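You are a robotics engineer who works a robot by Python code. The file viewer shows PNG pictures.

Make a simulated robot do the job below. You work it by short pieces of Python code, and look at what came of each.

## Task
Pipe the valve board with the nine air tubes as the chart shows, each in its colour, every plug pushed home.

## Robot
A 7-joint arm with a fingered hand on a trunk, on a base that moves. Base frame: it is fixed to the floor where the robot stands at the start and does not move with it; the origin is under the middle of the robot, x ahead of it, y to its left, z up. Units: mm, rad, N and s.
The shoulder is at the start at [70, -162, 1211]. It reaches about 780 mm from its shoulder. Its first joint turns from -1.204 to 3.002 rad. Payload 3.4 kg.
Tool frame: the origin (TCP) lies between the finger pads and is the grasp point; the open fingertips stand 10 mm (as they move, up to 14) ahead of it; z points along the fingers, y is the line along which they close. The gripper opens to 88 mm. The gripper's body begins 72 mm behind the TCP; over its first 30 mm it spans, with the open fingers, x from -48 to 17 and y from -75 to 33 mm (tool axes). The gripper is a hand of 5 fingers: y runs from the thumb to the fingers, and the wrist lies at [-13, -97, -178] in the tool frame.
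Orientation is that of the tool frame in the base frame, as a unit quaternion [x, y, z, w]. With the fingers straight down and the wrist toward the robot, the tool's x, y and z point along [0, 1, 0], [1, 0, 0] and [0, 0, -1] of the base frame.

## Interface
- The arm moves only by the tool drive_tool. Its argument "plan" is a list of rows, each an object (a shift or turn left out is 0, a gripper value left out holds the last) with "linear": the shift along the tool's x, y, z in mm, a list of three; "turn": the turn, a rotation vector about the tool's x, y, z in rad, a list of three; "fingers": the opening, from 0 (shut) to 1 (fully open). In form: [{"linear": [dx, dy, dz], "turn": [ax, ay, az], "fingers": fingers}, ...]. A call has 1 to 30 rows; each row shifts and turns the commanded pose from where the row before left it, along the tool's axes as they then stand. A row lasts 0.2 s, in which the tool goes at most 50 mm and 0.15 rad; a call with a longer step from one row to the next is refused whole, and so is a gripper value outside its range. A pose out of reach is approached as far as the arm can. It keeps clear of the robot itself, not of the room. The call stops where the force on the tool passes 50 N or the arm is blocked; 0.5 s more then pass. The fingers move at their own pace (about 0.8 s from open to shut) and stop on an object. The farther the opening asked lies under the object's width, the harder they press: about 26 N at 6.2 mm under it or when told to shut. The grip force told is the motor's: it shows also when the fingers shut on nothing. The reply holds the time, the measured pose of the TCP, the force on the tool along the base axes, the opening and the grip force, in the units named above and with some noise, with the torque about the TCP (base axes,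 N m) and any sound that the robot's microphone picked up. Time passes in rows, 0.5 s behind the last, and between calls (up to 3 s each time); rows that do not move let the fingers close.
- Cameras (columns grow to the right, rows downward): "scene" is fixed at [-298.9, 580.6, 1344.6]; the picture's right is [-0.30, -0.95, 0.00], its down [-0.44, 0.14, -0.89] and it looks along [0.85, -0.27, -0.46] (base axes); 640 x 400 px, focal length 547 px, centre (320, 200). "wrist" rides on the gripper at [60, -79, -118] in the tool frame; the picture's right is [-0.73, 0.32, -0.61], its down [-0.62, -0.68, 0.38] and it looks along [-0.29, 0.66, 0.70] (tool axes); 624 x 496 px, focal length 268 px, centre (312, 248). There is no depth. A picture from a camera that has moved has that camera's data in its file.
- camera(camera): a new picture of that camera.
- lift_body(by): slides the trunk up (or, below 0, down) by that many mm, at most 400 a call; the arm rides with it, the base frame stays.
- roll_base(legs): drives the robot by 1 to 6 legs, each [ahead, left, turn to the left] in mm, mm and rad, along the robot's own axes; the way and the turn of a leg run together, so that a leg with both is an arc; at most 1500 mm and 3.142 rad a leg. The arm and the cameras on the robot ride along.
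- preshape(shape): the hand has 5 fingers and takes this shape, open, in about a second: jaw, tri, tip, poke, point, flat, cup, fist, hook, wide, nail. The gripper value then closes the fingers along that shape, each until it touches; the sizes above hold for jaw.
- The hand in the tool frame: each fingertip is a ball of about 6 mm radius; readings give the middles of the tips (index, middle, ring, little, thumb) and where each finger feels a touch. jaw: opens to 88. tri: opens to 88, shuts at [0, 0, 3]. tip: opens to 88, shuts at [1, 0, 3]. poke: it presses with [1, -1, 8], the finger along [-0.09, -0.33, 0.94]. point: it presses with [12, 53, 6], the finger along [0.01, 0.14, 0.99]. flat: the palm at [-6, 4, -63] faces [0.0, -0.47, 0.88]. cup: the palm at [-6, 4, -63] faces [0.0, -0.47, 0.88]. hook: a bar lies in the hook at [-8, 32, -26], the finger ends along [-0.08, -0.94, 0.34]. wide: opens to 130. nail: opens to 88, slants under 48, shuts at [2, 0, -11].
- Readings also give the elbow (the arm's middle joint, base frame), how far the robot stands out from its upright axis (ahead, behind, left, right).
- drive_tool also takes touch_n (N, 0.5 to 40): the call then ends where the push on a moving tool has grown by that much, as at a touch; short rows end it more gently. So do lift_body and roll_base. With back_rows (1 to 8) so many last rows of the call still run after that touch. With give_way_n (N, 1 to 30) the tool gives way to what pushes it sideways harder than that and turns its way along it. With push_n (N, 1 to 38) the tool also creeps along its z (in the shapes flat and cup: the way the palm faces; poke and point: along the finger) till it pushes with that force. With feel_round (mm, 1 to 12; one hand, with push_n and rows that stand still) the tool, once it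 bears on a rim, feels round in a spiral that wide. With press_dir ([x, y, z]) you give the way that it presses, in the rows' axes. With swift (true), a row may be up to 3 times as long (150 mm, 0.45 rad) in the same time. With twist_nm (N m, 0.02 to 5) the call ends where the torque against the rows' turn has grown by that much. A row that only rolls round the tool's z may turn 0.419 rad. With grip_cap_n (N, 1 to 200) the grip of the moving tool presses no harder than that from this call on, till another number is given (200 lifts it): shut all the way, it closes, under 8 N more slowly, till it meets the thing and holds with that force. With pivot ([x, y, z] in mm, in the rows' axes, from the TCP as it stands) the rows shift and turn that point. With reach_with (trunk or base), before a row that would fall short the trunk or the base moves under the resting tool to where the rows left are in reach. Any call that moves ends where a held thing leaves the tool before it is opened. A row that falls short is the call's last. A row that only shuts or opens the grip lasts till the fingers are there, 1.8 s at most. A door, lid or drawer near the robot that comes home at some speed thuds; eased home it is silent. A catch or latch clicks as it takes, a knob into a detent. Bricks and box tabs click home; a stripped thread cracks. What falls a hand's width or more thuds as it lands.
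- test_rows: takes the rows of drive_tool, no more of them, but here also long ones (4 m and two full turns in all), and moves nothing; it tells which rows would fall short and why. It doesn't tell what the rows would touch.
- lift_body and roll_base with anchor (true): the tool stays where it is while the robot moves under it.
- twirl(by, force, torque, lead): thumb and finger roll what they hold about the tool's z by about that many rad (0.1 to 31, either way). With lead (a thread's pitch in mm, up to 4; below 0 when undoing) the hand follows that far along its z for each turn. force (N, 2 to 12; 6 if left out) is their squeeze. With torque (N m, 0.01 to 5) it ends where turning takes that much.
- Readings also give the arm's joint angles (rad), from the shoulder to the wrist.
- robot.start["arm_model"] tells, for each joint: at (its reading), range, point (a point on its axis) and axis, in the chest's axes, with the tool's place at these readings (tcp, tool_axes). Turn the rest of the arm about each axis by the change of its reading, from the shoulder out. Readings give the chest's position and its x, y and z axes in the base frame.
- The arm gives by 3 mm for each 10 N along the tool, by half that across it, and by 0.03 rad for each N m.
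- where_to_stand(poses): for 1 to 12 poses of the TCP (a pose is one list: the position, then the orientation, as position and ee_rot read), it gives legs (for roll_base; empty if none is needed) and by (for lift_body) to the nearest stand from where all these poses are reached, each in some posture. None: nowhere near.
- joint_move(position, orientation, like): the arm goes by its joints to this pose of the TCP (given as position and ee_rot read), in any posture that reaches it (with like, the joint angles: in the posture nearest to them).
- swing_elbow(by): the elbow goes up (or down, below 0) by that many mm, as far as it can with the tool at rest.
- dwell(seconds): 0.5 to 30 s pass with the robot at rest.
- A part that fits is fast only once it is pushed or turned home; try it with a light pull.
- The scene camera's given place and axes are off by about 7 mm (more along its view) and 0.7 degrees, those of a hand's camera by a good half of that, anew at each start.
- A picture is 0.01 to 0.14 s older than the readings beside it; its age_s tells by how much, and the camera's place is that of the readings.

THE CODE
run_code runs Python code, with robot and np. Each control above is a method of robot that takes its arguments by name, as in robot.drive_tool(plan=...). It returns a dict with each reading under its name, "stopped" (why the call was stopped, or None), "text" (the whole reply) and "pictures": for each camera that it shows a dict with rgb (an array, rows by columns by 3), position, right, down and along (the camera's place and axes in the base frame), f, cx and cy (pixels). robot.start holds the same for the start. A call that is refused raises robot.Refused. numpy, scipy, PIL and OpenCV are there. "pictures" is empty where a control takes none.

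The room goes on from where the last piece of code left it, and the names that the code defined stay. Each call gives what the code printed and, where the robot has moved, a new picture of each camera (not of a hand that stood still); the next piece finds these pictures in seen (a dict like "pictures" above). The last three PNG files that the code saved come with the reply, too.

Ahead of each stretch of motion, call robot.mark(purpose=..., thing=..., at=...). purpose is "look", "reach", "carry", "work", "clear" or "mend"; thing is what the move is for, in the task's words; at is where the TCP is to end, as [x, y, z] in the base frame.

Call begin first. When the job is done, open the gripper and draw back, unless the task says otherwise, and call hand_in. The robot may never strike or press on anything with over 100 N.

Request:
begin()

```text
The code runs in /workdir/runs/start0.
time: 0.0
position: [431.3, -338.0, 1070.2]
ee_rot: [0.707, 0.707, 0.001, -0.001]
force: [-0.7, -0.6, -0.3]
torque: [0.0, 0.01, -0.02]
opening: 87.6
grip_force: 0.1
shape: jaw
fingertips: [[5.3, 49.3, 2.1], [-9.2, 49.9, 3.5], [-23.1, 50.3, 0.2], [-35.6, 48.5, -16.8], [0.0, -50.7, 1.3]]
joint angles: [-0.267, 2.546, -0.37, 2.143, 0.703, -0.054, 1.749]
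elbow: [161.0, -346.2, 1445.3]
trunk travel left (down, up): [-697.0, 243.0]
robot x, y, heading: [2.5, -2.5, 0.001]
stands out: [496.0, 261.0, 261.0, 419.0]
chest position: [0.3, -2.0, 1211.1]
chest axes: [[1.0, 0.0, -0.0003], [0.0, 1.0, 0.002], [0.0003, -0.002, 1.0]]
at 0 s; pictures: scene, wrist
```

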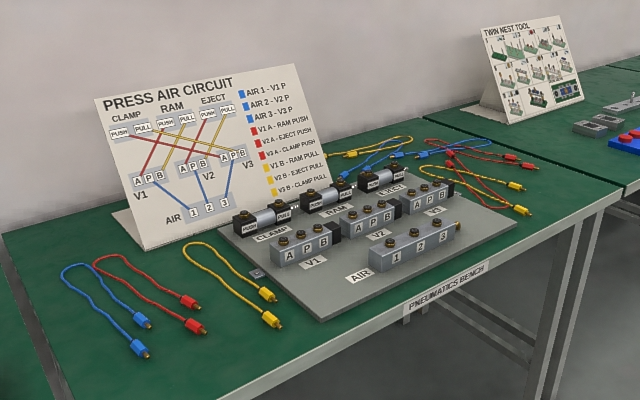

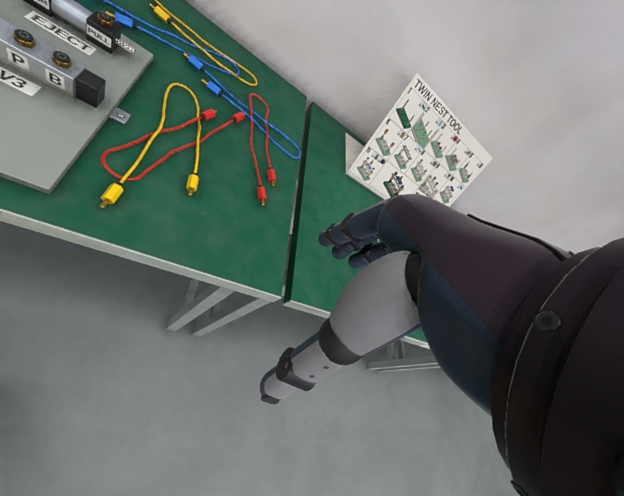

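```python
from PIL import Image
import json
s=robot.start
print(s.keys())
print(s['arm_model'])
for k,p in s['pictures'].items():
    print(k,{a:(b if a!='rgb' else b.shape) for a,b in p.items()})
im=Image.fromarray(s['pictures']['scene']['rgb'])
im.crop((80,50,360,260)).resize((1400,1050),Image.LANCZOS).save('a.png')
im.crop((210,120,560,330)).resize((1575,945),Image.LANCZOS).save('b.png')
Image.fromarray(s['pictures']['wrist']['rgb']).crop((0,0,330,250)).resize((1320,1000),Image.LANCZOS).save('c.png')
```

```text
dict_keys(['stopped', 'text', 'time', 'position', 'ee_rot', 'force', 'torque', 'opening', 'grip_force', 'shape', 'fingertips', 'joint angles', 'elbow', 'trunk travel left (down, up)', 'robot x, y, heading', 'stands out', 'chest position', 'chest axes', 'pictures', 'arm_model'])
{'at': [-0.26686, 2.54591, -0.36931, 2.14344, 0.70389, -0.05428, 1.74934], 'range': [[-1.15192, 2.96706], [-0.40143, 2.56563], [-2.56563, 2.56563], [0.03491, 2.51327], [-2.86234, 2.86234], [-1.41372, 1.41372], [-3.00197, 3.00197]], 'point': [[69.7, -92.7, 0.2], [69.7, -159.3, 0.3], [89.9, -211.1, 74.4], [161.2, -340.7, 234.8], [229.0, -354.4, 180.1], [334.3, -345.4, 37.4], [367.4, -345.5, -6.5]], 'axis': [[0.0, -1.0, 0.002], [-0.9647, 0.0005, 0.2634], [0.2181, -0.5595, 0.7996], [0.4861, 0.7728, 0.4081], [0.5932, 0.0512, -0.8035], [0.7859, 0.1798, 0.5916], [0.6017, -0.0021, -0.7987]], 'slides': [False, False, False, False, False, False, False], 'tcp': [431.2, -333.2, -140.4], 'tool_axes': [[-0.0004, 1.0, -0.003], [1.0, 0.0004, -0.0001], [-0.0001, -0.003, -1.0]]}
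scene {'position': array([-298.9,  580.6, 1344.6]), 'right': array([-0.301 , -0.9536,  0.    ]), 'down': array([-0.4385,  0.1384, -0.888 ]), 'along': array([ 0.8468, -0.2672, -0.4599]), 'f': 546.9, 'cx': 320.0, 'cy': 200.0, 'age_s': 0.067, 'rgb': (400, 640, 3)}
wrist {'position': array([ 351.4, -276.4, 1186.8]), 'right': array([ 0.3236, -0.7254,  0.6075]), 'down': array([-0.6799, -0.6248, -0.3839]), 'along': array([ 0.658 , -0.2888, -0.6954]), 'f': 267.7, 'cx': 312.0, 'cy': 248.0, 'age_s': 0.07, 'rgb': (496, 624, 3)}
at 0 s; pictures: a.png, b.png, c.png
```

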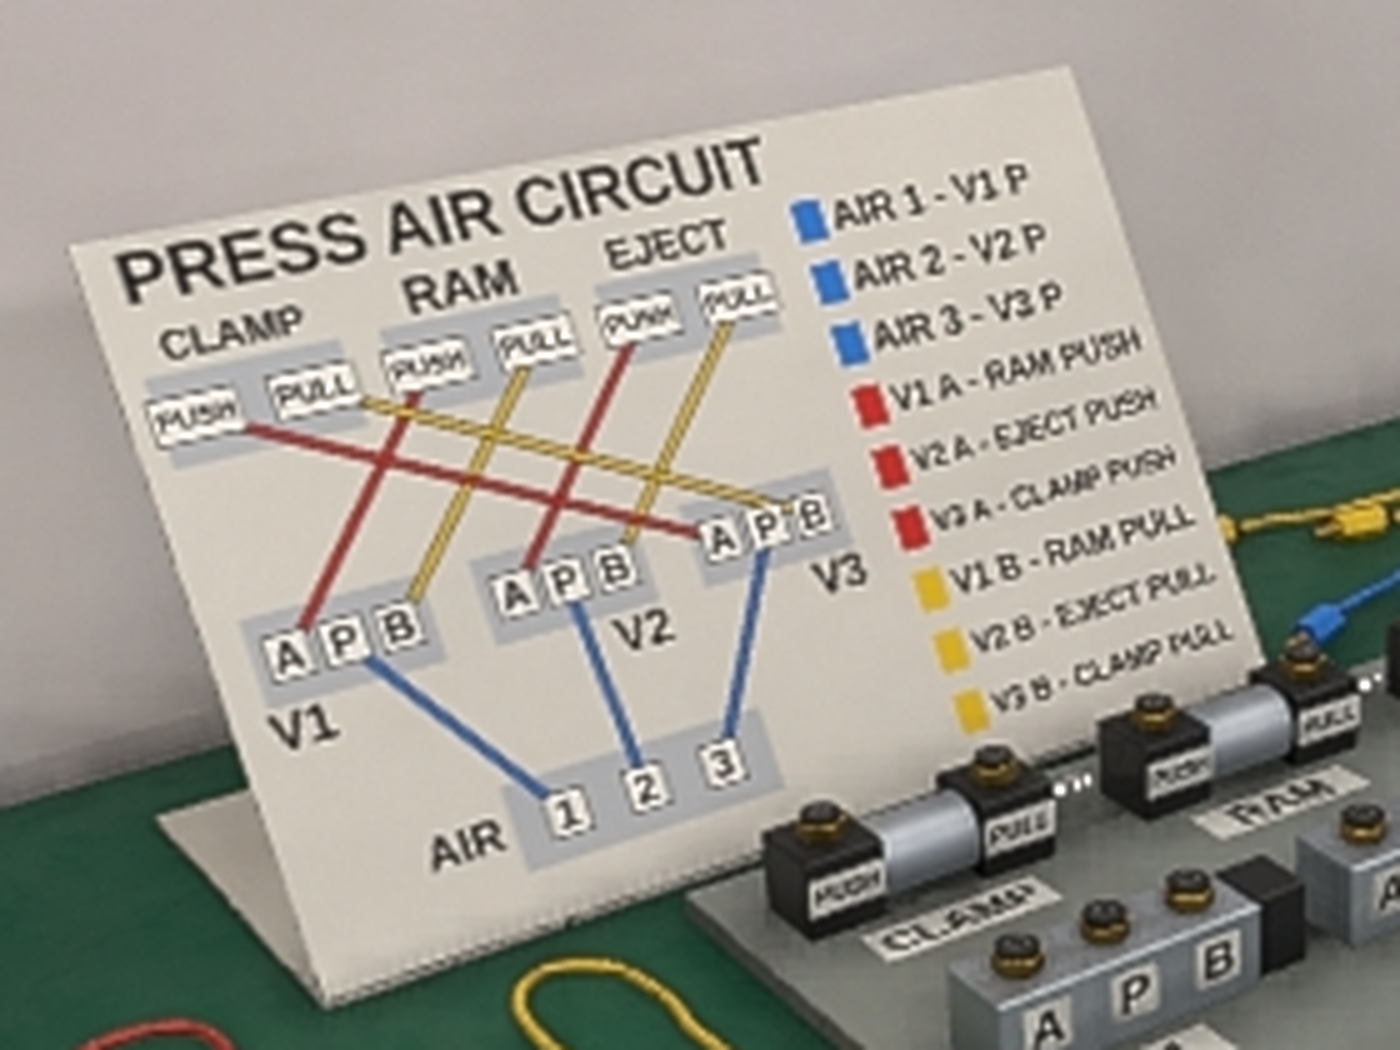

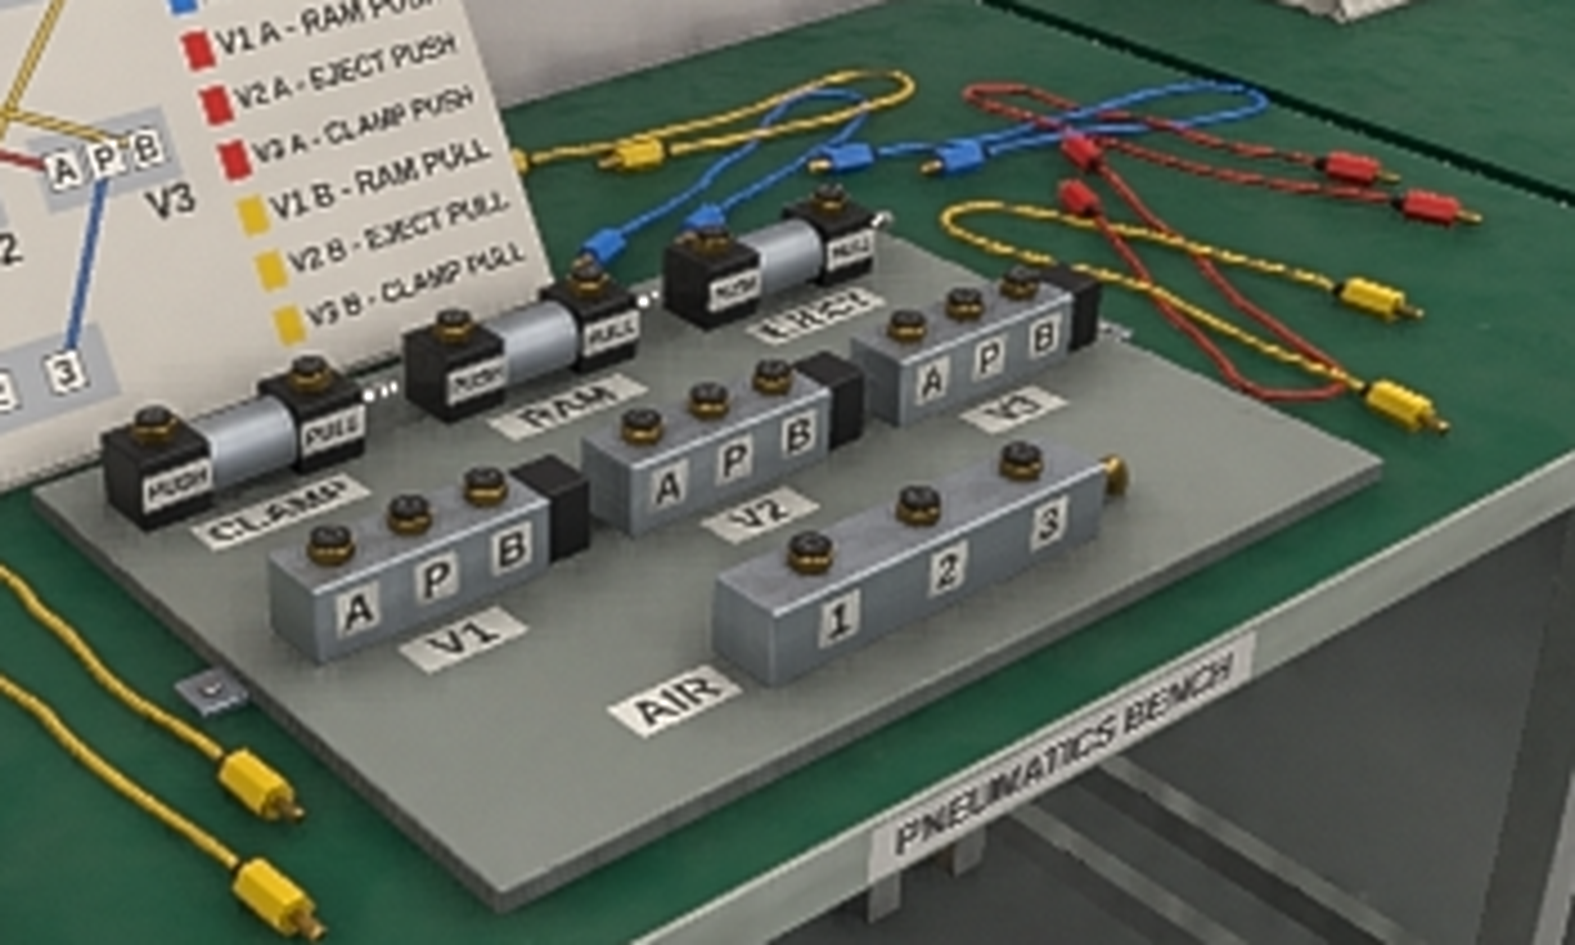

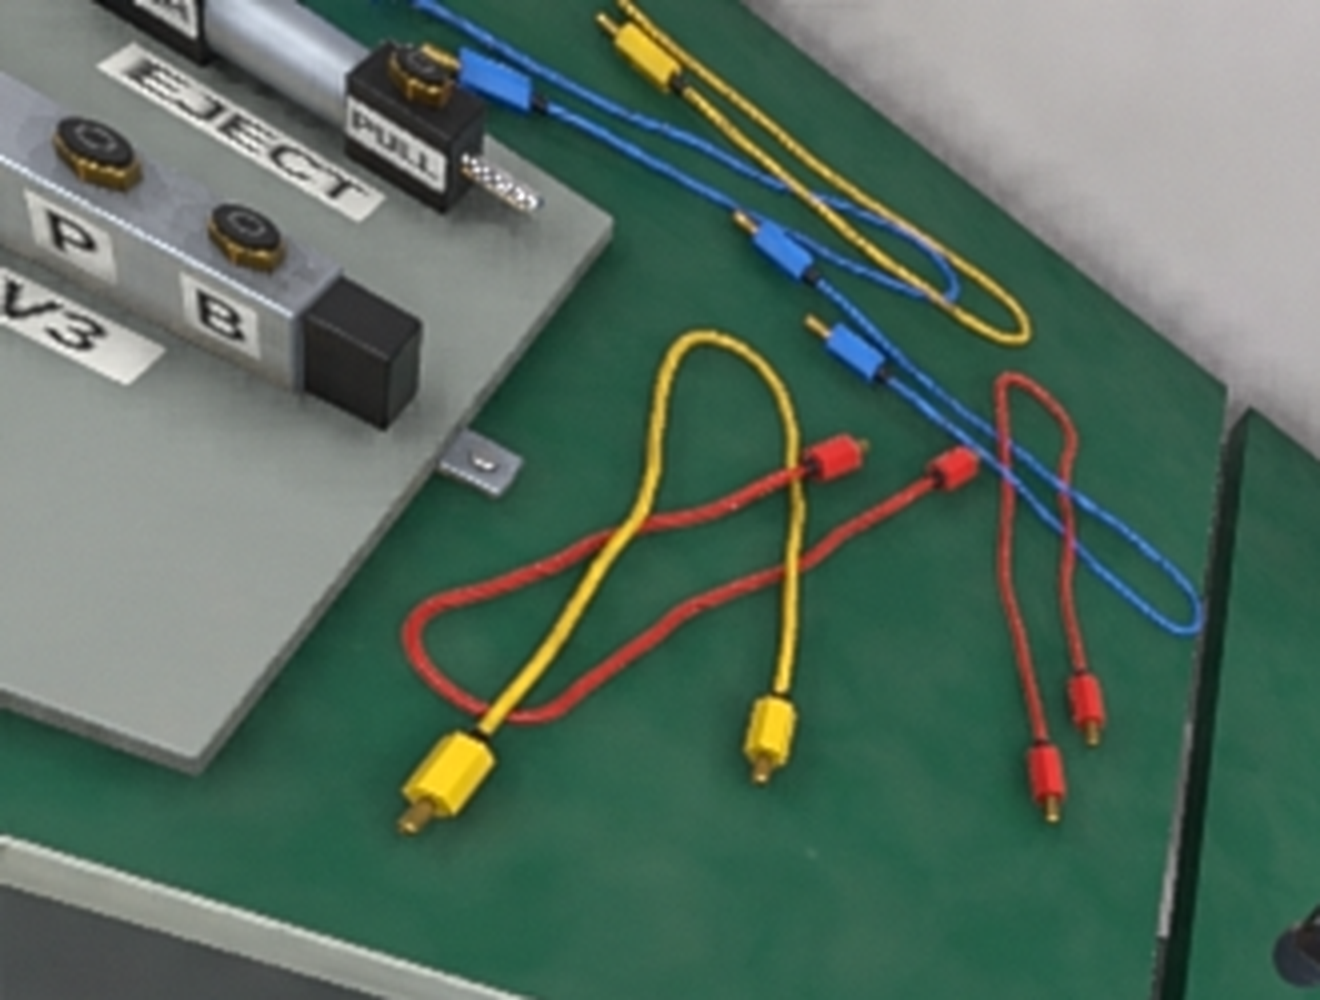

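```python
import cv2
from scipy.spatial.transform import Rotation as Rot
np.set_printoptions(precision=2,suppress=True,linewidth=160)
def snap(cam,n=4):
    ps=[robot.camera(camera=cam) for _ in range(n)]
    p=dict(ps[-1]['pictures'][cam])
    p['rgb']=np.mean([q['pictures'][cam]['rgb'].astype(float) for q in ps],0).round().astype(np.uint8)
    for k in ['position','right','down','along']:
        p[k]=np.mean([q['pictures'][cam][k] for q in ps],0)
    p['reply']={k:v for k,v in ps[-1].items() if k!='pictures'}
    return p
def ray(p,u,v):
    d=p['along']+p['right']*(u-p['cx'])/p['f']+p['down']*(v-p['cy'])/p['f']
    return np.array(p['position'],float),d/np.linalg.norm(d)
def onz(p,u,v,z):
    o,d=ray(p,u,v); return o+d*(z-o[2])/d[2]
def proj(p,X):
    X=np.asarray(X,float)-p['position']
    return np.stack([p['cx']+p['f']*(X@p['right'])/(X@p['along']),p['cy']+p['f']*(X@p['down'])/(X@p['along'])],-1)
def tri(obs):
    A=np.zeros((3,3));b=np.zeros(3)
    rs=[ray(*o) for o in obs]
    for o,d in rs:
        M=np.eye(3)-np.outer(d,d);A+=M;b+=M@o
    X=np.linalg.solve(A,b)
    return X,[float(np.linalg.norm(np.cross(X-o,d)).round(1)) for o,d in rs]
from PIL import ImageDraw
def crop(p,box,s,name,marks=None,grid=10):
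    im=Image.fromarray(p['rgb']).crop(box).resize(((box[2]-box[0])*s,(box[3]-box[1])*s),Image.BICUBIC)
    d=ImageDraw.Draw(im)
    if grid:
        for u in range((box[0]//grid+1)*grid,box[2],grid):
            x=(u-box[0])*s; d.line([x,0,x,8],fill='white'); d.text((x+2,8),str(u),fill='white')
        for v in range((box[1]//grid+1)*grid,box[3],grid):
            y=(v-box[1])*s; d.line([0,y,8,y],fill='white'); d.text((10,y-5),str(v),fill='white')
    if marks is not None:
        for u,v in marks:
            x=(u-box[0])*s;y=(v-box[1])*s
            d.line([x-5,y,x+5,y],fill='magenta');d.line([x,y-5,x,y+5],fill='magenta')
    im.save(name)
S0=snap('scene',8);W0=snap('wrist',8)
print(S0['reply']['text'])
def b2(x,y): return (210+x/4.5,120+y/4.5)
def c2(x,y): return (x/4,y/4)
for n,a,b in [('V3P',(965,297),(95,140)),('V3B',(1019,277),(245,227)),('EJpull',(830,193),(422,65)),('corner',(1381,461),(200,760)),('y1',(1397,403),(450,772)),('y2',(1370,298),(770,731)),('r1',(1430,207),(1046,770)),('r2',(1352,167),(1085,698)),('r3',(1077,197),(836,457)),('r4',(1081,151),(954,468)),('b1',(960,155),(853,349)),('b2',(850,158),(782,250)),('y3',(640,154),(648,56))]:
    print(n,*tri([(S0,*b2(*a)),(W0,*c2(*b))]))
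crop(S0,(40,230,300,370),6,'a.png',grid=20)
crop(S0,(310,125,550,225),6,'b.png',grid=20)
```

```text
taken
V3P [634.55  53.63 836.69] [1.7, 1.7]
V3B [646.98  18.37 836.35] [1.6, 1.6]
EJpull [767.67  62.9  836.82] [2.2, 2.2]
corner [509.52 -95.32 790.26] [2.6, 2.6]
y1 [ 555.49 -136.86  789.82] [2.5, 2.5]
y2 [ 656.62 -192.8   790.51] [2.7, 2.7]
r1 [ 742.28 -289.95  794.28] [4.3, 4.3]
r2 [ 802.25 -281.57  795.1 ] [3.9, 3.9]
r3 [ 818.24 -114.86  789.97] [2.1, 2.1]
r4 [ 877.44 -150.66  790.48] [2.5, 2.5]
b1 [886.83 -76.36 793.87] [2.8, 2.8]
b2 [909.24 -16.79 791.18] [3.4, 3.4]
y3 [953.47  97.06 789.87] [2.8, 2.8]
at 0 s; pictures: a.png, b.png
```

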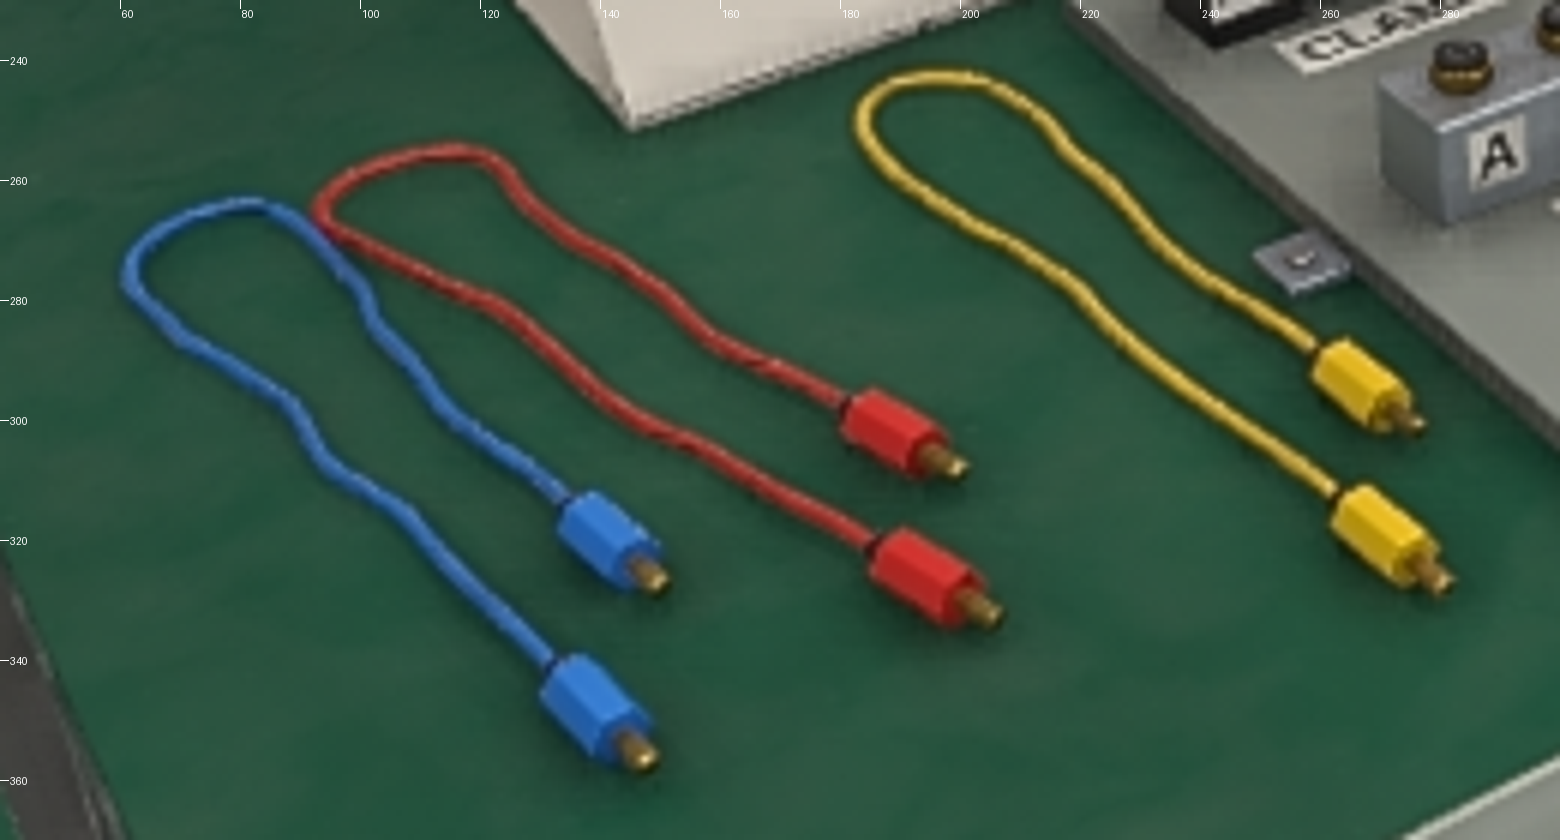

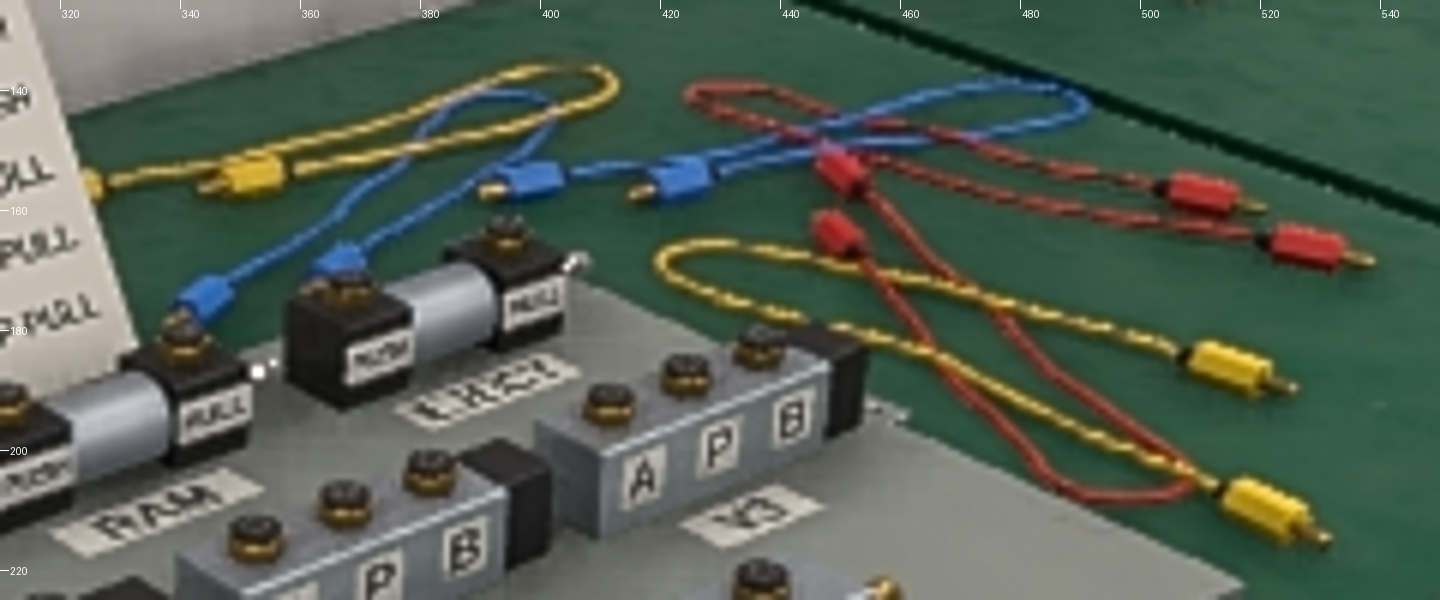

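```python
def ortho(p,x0,x1,y0,y1,z,s,name=None,marks=None,g=50):
    # picture: up = +x, left = +y
    xs=x1-(np.arange(int((x1-x0)*s))+.5)/s; ys=y1-(np.arange(int((y1-y0)*s))+.5)/s
    Y,X=np.meshgrid(ys,xs)
    uv=proj(p,np.stack([X,Y,np.full_like(X,z)],-1))
    im=cv2.remap(p['rgb'],(uv[...,0]-.5).astype(np.float32),(uv[...,1]-.5).astype(np.float32),cv2.INTER_CUBIC)
    im=Image.fromarray(im);d=ImageDraw.Draw(im)
    for x in range(int(np.ceil(x0/g))*g,int(x1),g):
        d.text((2,(x1-x)*s-5),str(x),fill='white')
        for y in range(int(np.ceil(y0/g))*g,int(y1),g):
            d.ellipse([(y1-y)*s-1,(x1-x)*s-1,(y1-y)*s+1,(x1-x)*s+1],fill='white')
    for y in range(int(np.ceil(y0/g))*g,int(y1),g): d.text(((y1-y)*s-8,2),str(y),fill='white')
    if marks is not None:
        for m in marks:
            x=(y1-m[1])*s;y=(x1-m[0])*s
            d.line([x-6,y,x+6,y],fill='magenta');d.line([x,y-6,x,y+6],fill='magenta')
    if name: im.save(name)
    return im
px={'CLpush':(155,417),'CLpull':(310,365),'RAMpush':(455,318),'RAMpull':(588,272),'EJpush':(711,233),'EJpull':(830,193),'V1A':(330,536),'V1P':(408,506),'V1B':(485,478),'V2A':(641,419),'V2P':(708,393),'V2B':(772,369),'V3A':(906,319),'V3P':(965,297),'V3B':(1019,277),'AIR1':(810,545),'AIR2':(918,497),'AIR3':(1020,452)}
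P0={k:onz(S0,*b2(*v),836.7) for k,v in px.items()}
for k,v in P0.items(): print(k,v)
ortho(S0,150,1150,-450,900,786,1.1,'a.png',marks=P0.values())
ortho(W0,400,1150,-450,250,786,1.6,'b.png',marks=P0.values())
def a2(x,y): return (40+x/6,230+y/6)
L={'blue':[(555,665),(480,600),(410,520),(330,470),(290,400),(180,340),(130,280),(150,235),(250,205),(320,235),(380,330),(450,415),(565,505)],
'red':[(870,545),(760,490),(640,420),(500,305),(400,260),(325,215),(350,180),(450,152),(500,170),(560,230),(660,290),(720,350),(845,405)],
'yel':[(1335,495),(1240,420),(1130,340),(1070,280),(960,215),(870,145),(880,95),(960,75),(1040,115),(1110,185),(1180,265),(1315,350)]}
for k,l in L.items():
    q=np.array([onz(S0,*a2(*a),785) for a in l]);print(k,np.linalg.norm(np.diff(q,axis=0),axis=1).sum())
for k,(a,b) in {'b1':((553,667),(645,757)),'b2':((566,503),(657,580)),'r1':((872,546),(992,617)),'r2':((846,406),(958,468)),'y1':((1337,498),(1441,582)),'y2':((1318,352),(1414,423))}.items():
    A=onz(S0,*a2(*a),791);B=onz(S0,*a2(*b),791);print(k,A,B,np.linalg.norm(A-B))
for a,b in [('AIR1','V1P'),('AIR2','V2P'),('AIR3','V3P'),('V1A','RAMpush'),('V2A','EJpush'),('V3A','CLpush'),('V1B','RAMpull'),('V2B','EJpull'),('V3B','CLpull')]: print(a,b,np.linalg.norm(P0[a]-P0[b]))
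```

```text
CLpush [629.47 440.8  836.7 ]
CLpull [656.54 365.83 836.7 ]
RAMpush [682.28 290.46 836.7 ]
RAMpull [710.74 215.01 836.7 ]
EJpush [735.13 141.44 836.7 ]
EJpull [763.03  64.12 836.7 ]
V1A [511.97 392.96 836.7 ]
V1P [524.94 357.38 836.7 ]
V1B [537.02 321.14 836.7 ]
V2A [564.96 242.36 836.7 ]
V2P [578.31 206.11 836.7 ]
V2B [590.81 170.43 836.7 ]
V3A [618.34  91.35 836.7 ]
V3P [631.17  54.47 836.7 ]
V3B [643.18  19.6  836.7 ]
AIR1 [448.81 215.24 836.7 ]
AIR2 [469.59 158.39 836.7 ]
AIR3 [490.3  101.17 836.7 ]
blue 490.6704782113007
red 497.5370171285751
yel 486.6707398684152
b1 [373.5  657.75 791.  ] [334.67 637.32 791.  ] 43.881487848221155
b2 [437.58 653.88 791.  ] [399.02 632.29 791.  ] 44.1918214746982
r1 [396.   579.11 791.  ] [359.44 553.03 791.  ] 44.90722696605155
r2 [457.45 580.49 791.  ] [421.3  554.41 791.  ] 44.576843349688595
y1 [378.85 461.06 791.  ] [338.46 442.97 791.  ] 44.25478153618468
y2 [442.68 452.66 791.  ] [403.56 434.47 791.  ] 43.1400222421781
AIR1 V1P 161.24389339555816
AIR2 V2P 118.73013362917486
AIR3 V3P 148.4037475953298
V1A RAMpush 198.77674603915298
V2A EJpush 197.83921017146557
V3A CLpush 349.61979636186356
V1B RAMpull 203.57321784174107
V2B EJpull 202.3904583073002
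V3B CLpull 346.4910591427574
at 0 s; pictures: a.png, b.png
```

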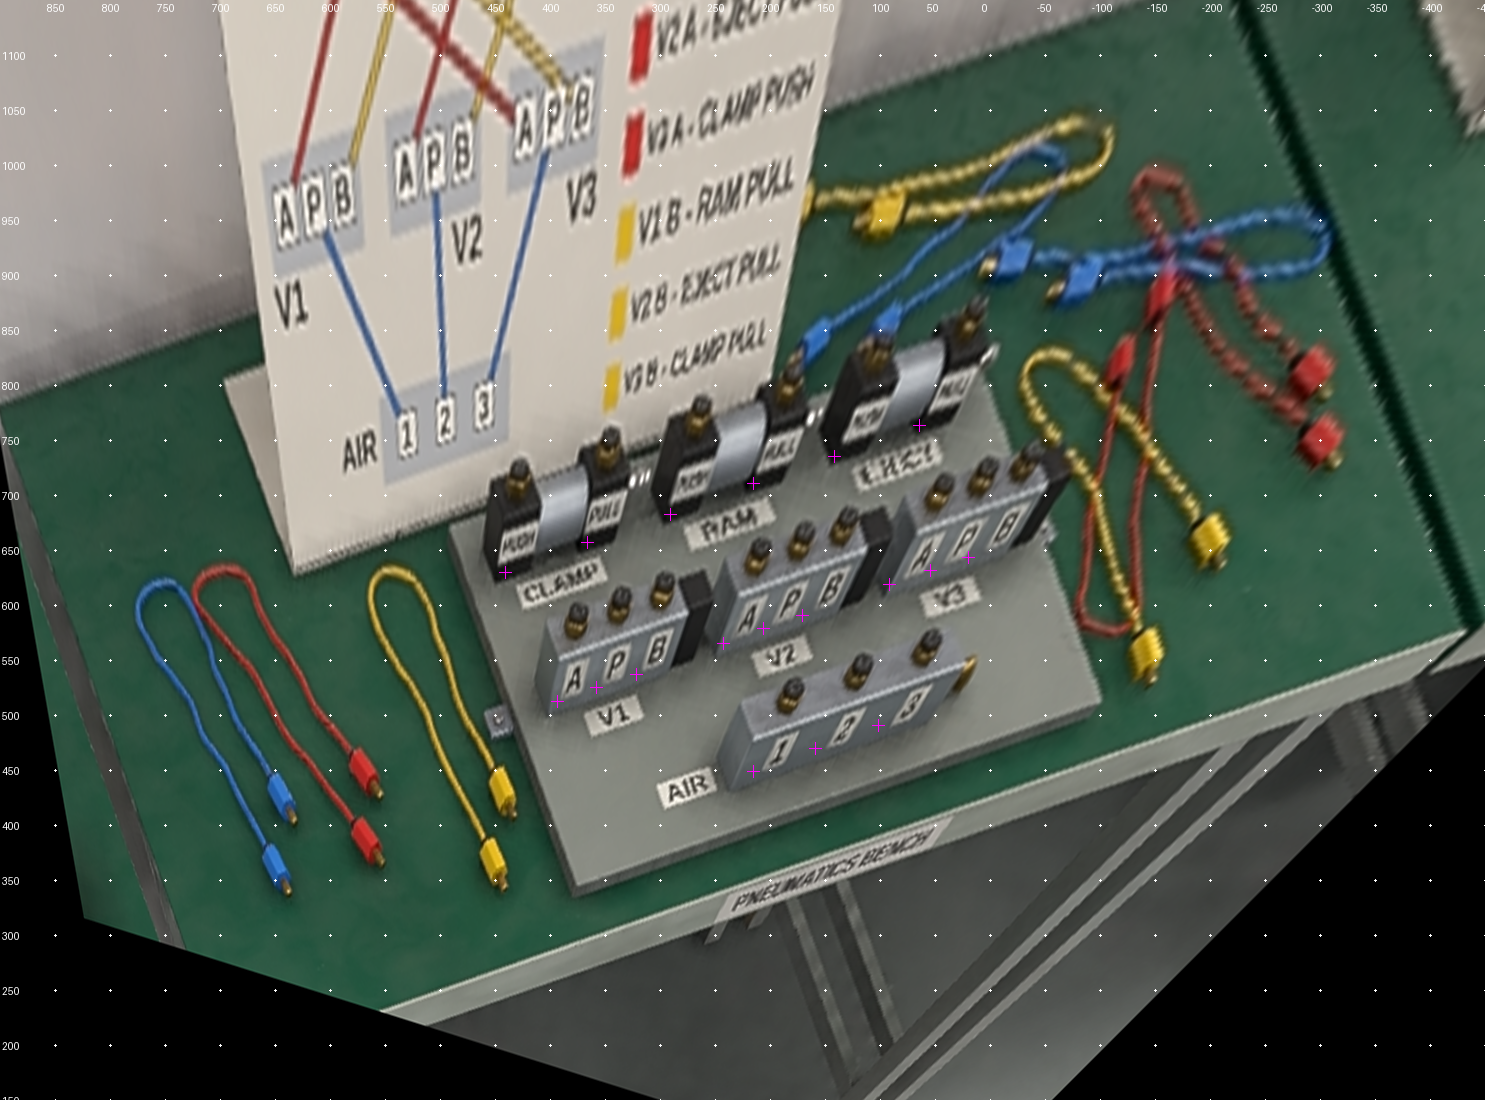

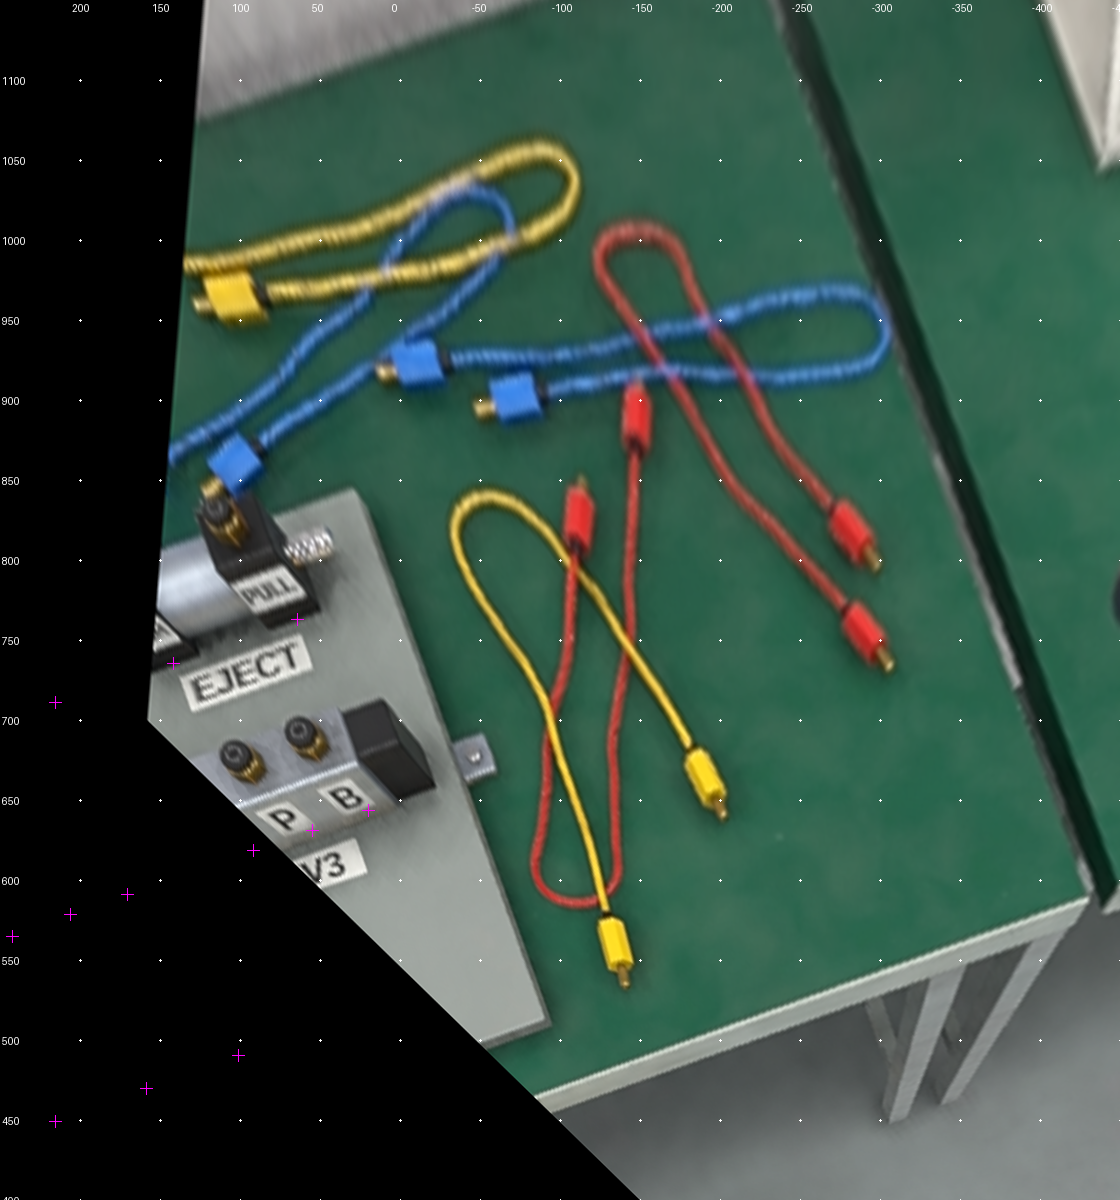

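```python
robot.mark(purpose='reach',thing='first plug of the yellow air tube',at=[555,-137,791])
r=robot.preshape(shape='tip')
print(r['text'])
W1=snap('wrist',4)
crop(W1,(200,150,624,496),3,'a.png',grid=20)
```

```text
time: 0.9
position: [431.5, -338.2, 1070.3]
ee_rot: [0.707, 0.707, 0.0, -0.001]
force: [0.6, 0.2, 0.8]
torque: [-0.01, 0.03, -0.01]
opening: 87.9
grip_force: 0.0
shape: tip
fingertips: [[0.2, 49.8, 1.8], [-7.3, -3.2, -35.0], [-20.4, -6.5, -42.0], [-31.2, -6.6, -47.5], [0.0, -50.7, 1.3]]
joint angles: [-0.267, 2.546, -0.37, 2.142, 0.705, -0.052, 1.749]
elbow: [163.6, -344.2, 1445.9]
trunk travel left (down, up): [-697.0, 243.0]
robot x, y, heading: [2.5, -2.5, 0.001]
stands out: [489.0, 261.0, 261.0, 419.0]
chest position: [0.3, -2.0, 1211.1]
chest axes: [[1.0, 0.0, -0.0002], [0.0, 1.0, 0.002], [0.0002, -0.002, 1.0]]
at 1 s; pictures: scene, wrist, a.png
```

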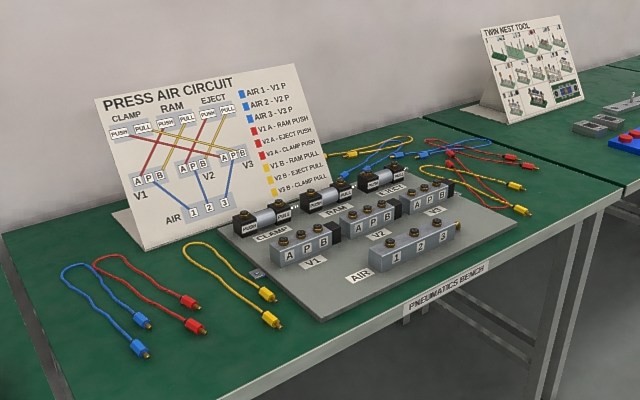

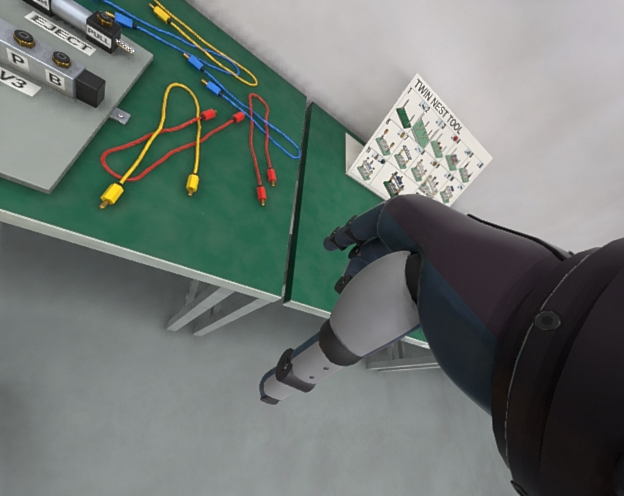

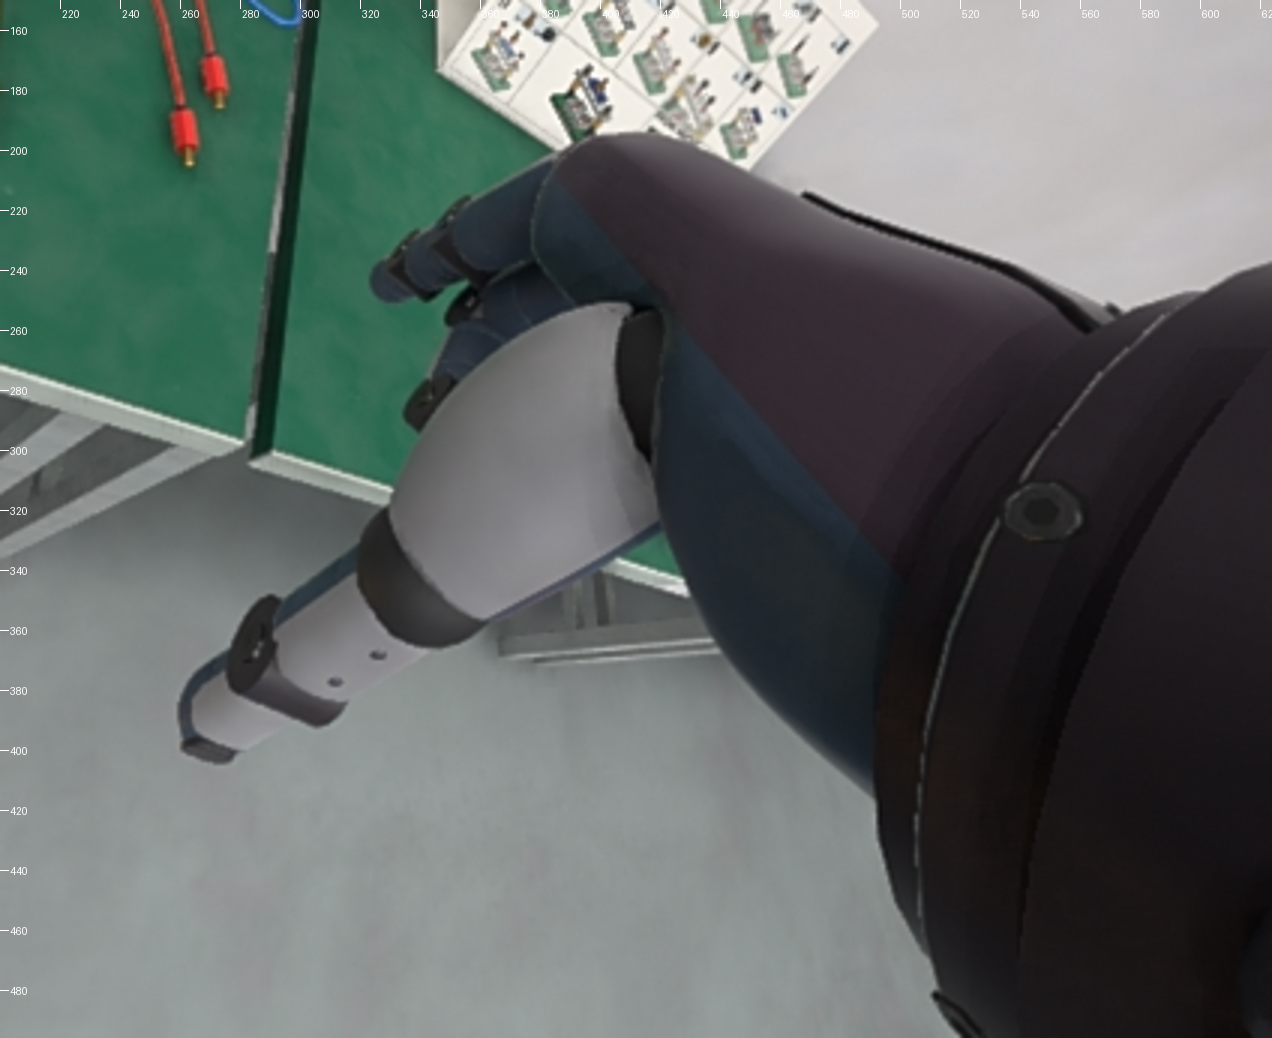

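```python
AM=robot.start['arm_model']
q0=np.array(AM['at']);LIM=np.array(AM['range']);PT=np.array(AM['point']);AX=np.array(AM['axis']);AX/=np.linalg.norm(AX,axis=1)[:,None]
R0=Rot.from_matrix(np.array(AM['tool_axes']).T).as_matrix();T0=np.array(AM['tcp'])
def rod(a,t):
    K=np.array([[0,-a[2],a[1]],[a[2],0,-a[0]],[-a[1],a[0],0]]);return np.eye(3)+np.sin(t)*K+(1-np.cos(t))*K@K
def fk(q,full=False):
    R=np.eye(3);t=np.zeros(3);ps=[];as_=[]
    for i in range(7):
        ps.append(R@PT[i]+t);as_.append(R@AX[i])
        Ri=rod(AX[i],q[i]-q0[i]);t=R@(PT[i]-Ri@PT[i])+t;R=R@Ri
    if full: return R@T0+t,R@R0,np.array(ps),np.array(as_)
    return R@T0+t,R@R0
def ld(i,j):
    n=np.cross(AX[i],AX[j]);return abs((PT[i]-PT[j])@n)/np.linalg.norm(n)
print([round(ld(i,i+1),1) for i in range(6)])
p,R,ps,as_=fk(np.zeros(7),True);print(ps);print(as_);print(p);print(R)
print('wrist in tool',R0.T@(PT[5]-T0),R0.T@AX[6])
# middle finger joints in the tool frame
def cam_tool(p):
    r=p['reply'];R=Rot.from_quat(r['ee_rot']).as_matrix();t=np.array(r['position'])
    q=dict(p);q['position']=R.T@(p['position']-t)
    for k in['right','down','along']:q[k]=R.T@p[k]
    return q
C=cam_tool(W1);print({k:np.round(C[k],4).tolist() for k in['position','right','down','along']})
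for uv,x in [((353,252),-2),((341,283),-2),((351,230),7),((335,238),6),((284,366),7)]:
    o,d=ray(C,*uv);print(uv,o+d*(x-o[0])/d[0])
print(proj(C,[[0.2,49.8,1.8],[0,-50.7,1.3],[0,0,0]]))
r=robot.camera(camera='wrist');print(r.keys(),r['text'])
```

```text
[np.float64(0.0), np.float64(0.0), np.float64(28.5), np.float64(28.5), np.float64(0.1), np.float64(0.0)]
[[  69.7   -92.7     0.2 ]
 [  69.71 -159.3     0.3 ]
 [  69.73 -159.52  -92.34]
 [  98.33 -159.92 -308.65]
 [  69.89 -160.13 -392.12]
 [  69.84 -160.43 -569.69]
 [  69.87 -160.57 -624.67]]
[[ 0. -1.  0.]
 [-1. -0. -0.]
 [ 0. -0. -1.]
 [ 0. -1.  0.]
 [ 0. -0. -1.]
 [ 0. -1.  0.]
 [ 0. -0. -1.]]
[  40.33 -148.19 -770.02]
[[-0.   0.8 -0.6]
 [ 1.  -0.  -0. ]
 [-0.  -0.6 -0.8]]
wrist in tool [ -12.69  -96.92 -177.75] [0.  0.6 0.8]
Traceback (most recent call last):
  File "code5", line 25, in <module>
    C=cam_tool(W1);print({k:np.round(C[k],4).tolist() for k in['position','right','down','along']})
  File "code5", line 21, in cam_tool
    r=p['reply'];R=Rot.from_quat(r['ee_rot']).as_matrix();t=np.array(r['position'])
                                 ~^^^^^^^^^^
KeyError: 'ee_rot'
at 1 s; pictures: none, as the robot has not moved
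```

```python
st=r if 'ee_rot' in r else None
st={'position':[431.5,-338.2,1070.3],'ee_rot':[0.707,0.707,0.0,-0.001]}
W1['reply']=st
C=cam_tool(W1);print({k:np.round(C[k],4).tolist() for k in['position','right','down','along']})
for uv,x in [((353,252),-2),((341,283),-2),((351,230),7),((335,238),6),((284,366),7)]:
    o,d=ray(C,*uv);print(uv,o+d*(x-o[0])/d[0])
print(proj(C,[[0.2,49.8,1.8],[0,-50.7,1.3],[0,0,0]]))
r=robot.camera(camera='wrist');print(r.keys(),r['text'],r['pictures']['wrist']['position'].tolist(),r['pictures']['wrist']['along'].tolist())
for i in range(4):
    r=robot.camera(camera='wrist');print(r['pictures']['wrist']['position'].tolist(),r['pictures']['wrist']['along'].tolist())
print(robot.start['ee_rot'],robot.start['position'])
import os;print(os.cpu_count())
crop(S0,(380,180,640,400),5,'a.png',grid=20)
```

```text
{'position': [61.7649, -79.9649, -116.4998], 'right': [-0.7251, 0.3227, -0.6082], 'down': [-0.6248, -0.6796, 0.3844], 'along': [-0.2893, 0.6587, 0.6946]}
(353, 252) [ -2.    28.67 -22.  ]
(341, 283) [ -2.     5.82 -20.2 ]
(351, 230) [  7.    36.64 -26.48]
(335, 238) [ 6.   40.96 -9.82]
(284, 366) [  7.   -43.51 -12.58]
[[333.04 241.88]
 [272.82 391.99]
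 [311.55 299.32]]
dict_keys(['stopped', 'text', 'taken', 'pictures']) taken [351.7, -276.6, 1187.0] [0.6577, -0.2883, -0.6959]
[351.7, -276.6, 1187.0] [0.6577, -0.2883, -0.6959]
[351.7, -276.6, 1187.0] [0.6577, -0.2883, -0.6959]
[351.7, -276.6, 1187.0] [0.6577, -0.2883, -0.6959]
[351.7, -276.6, 1187.0] [0.6577, -0.2883, -0.6959]
[0.707, 0.707, 0.001, -0.001] [431.3, -338.0, 1070.2]
2
at 1 s; pictures: a.png
```

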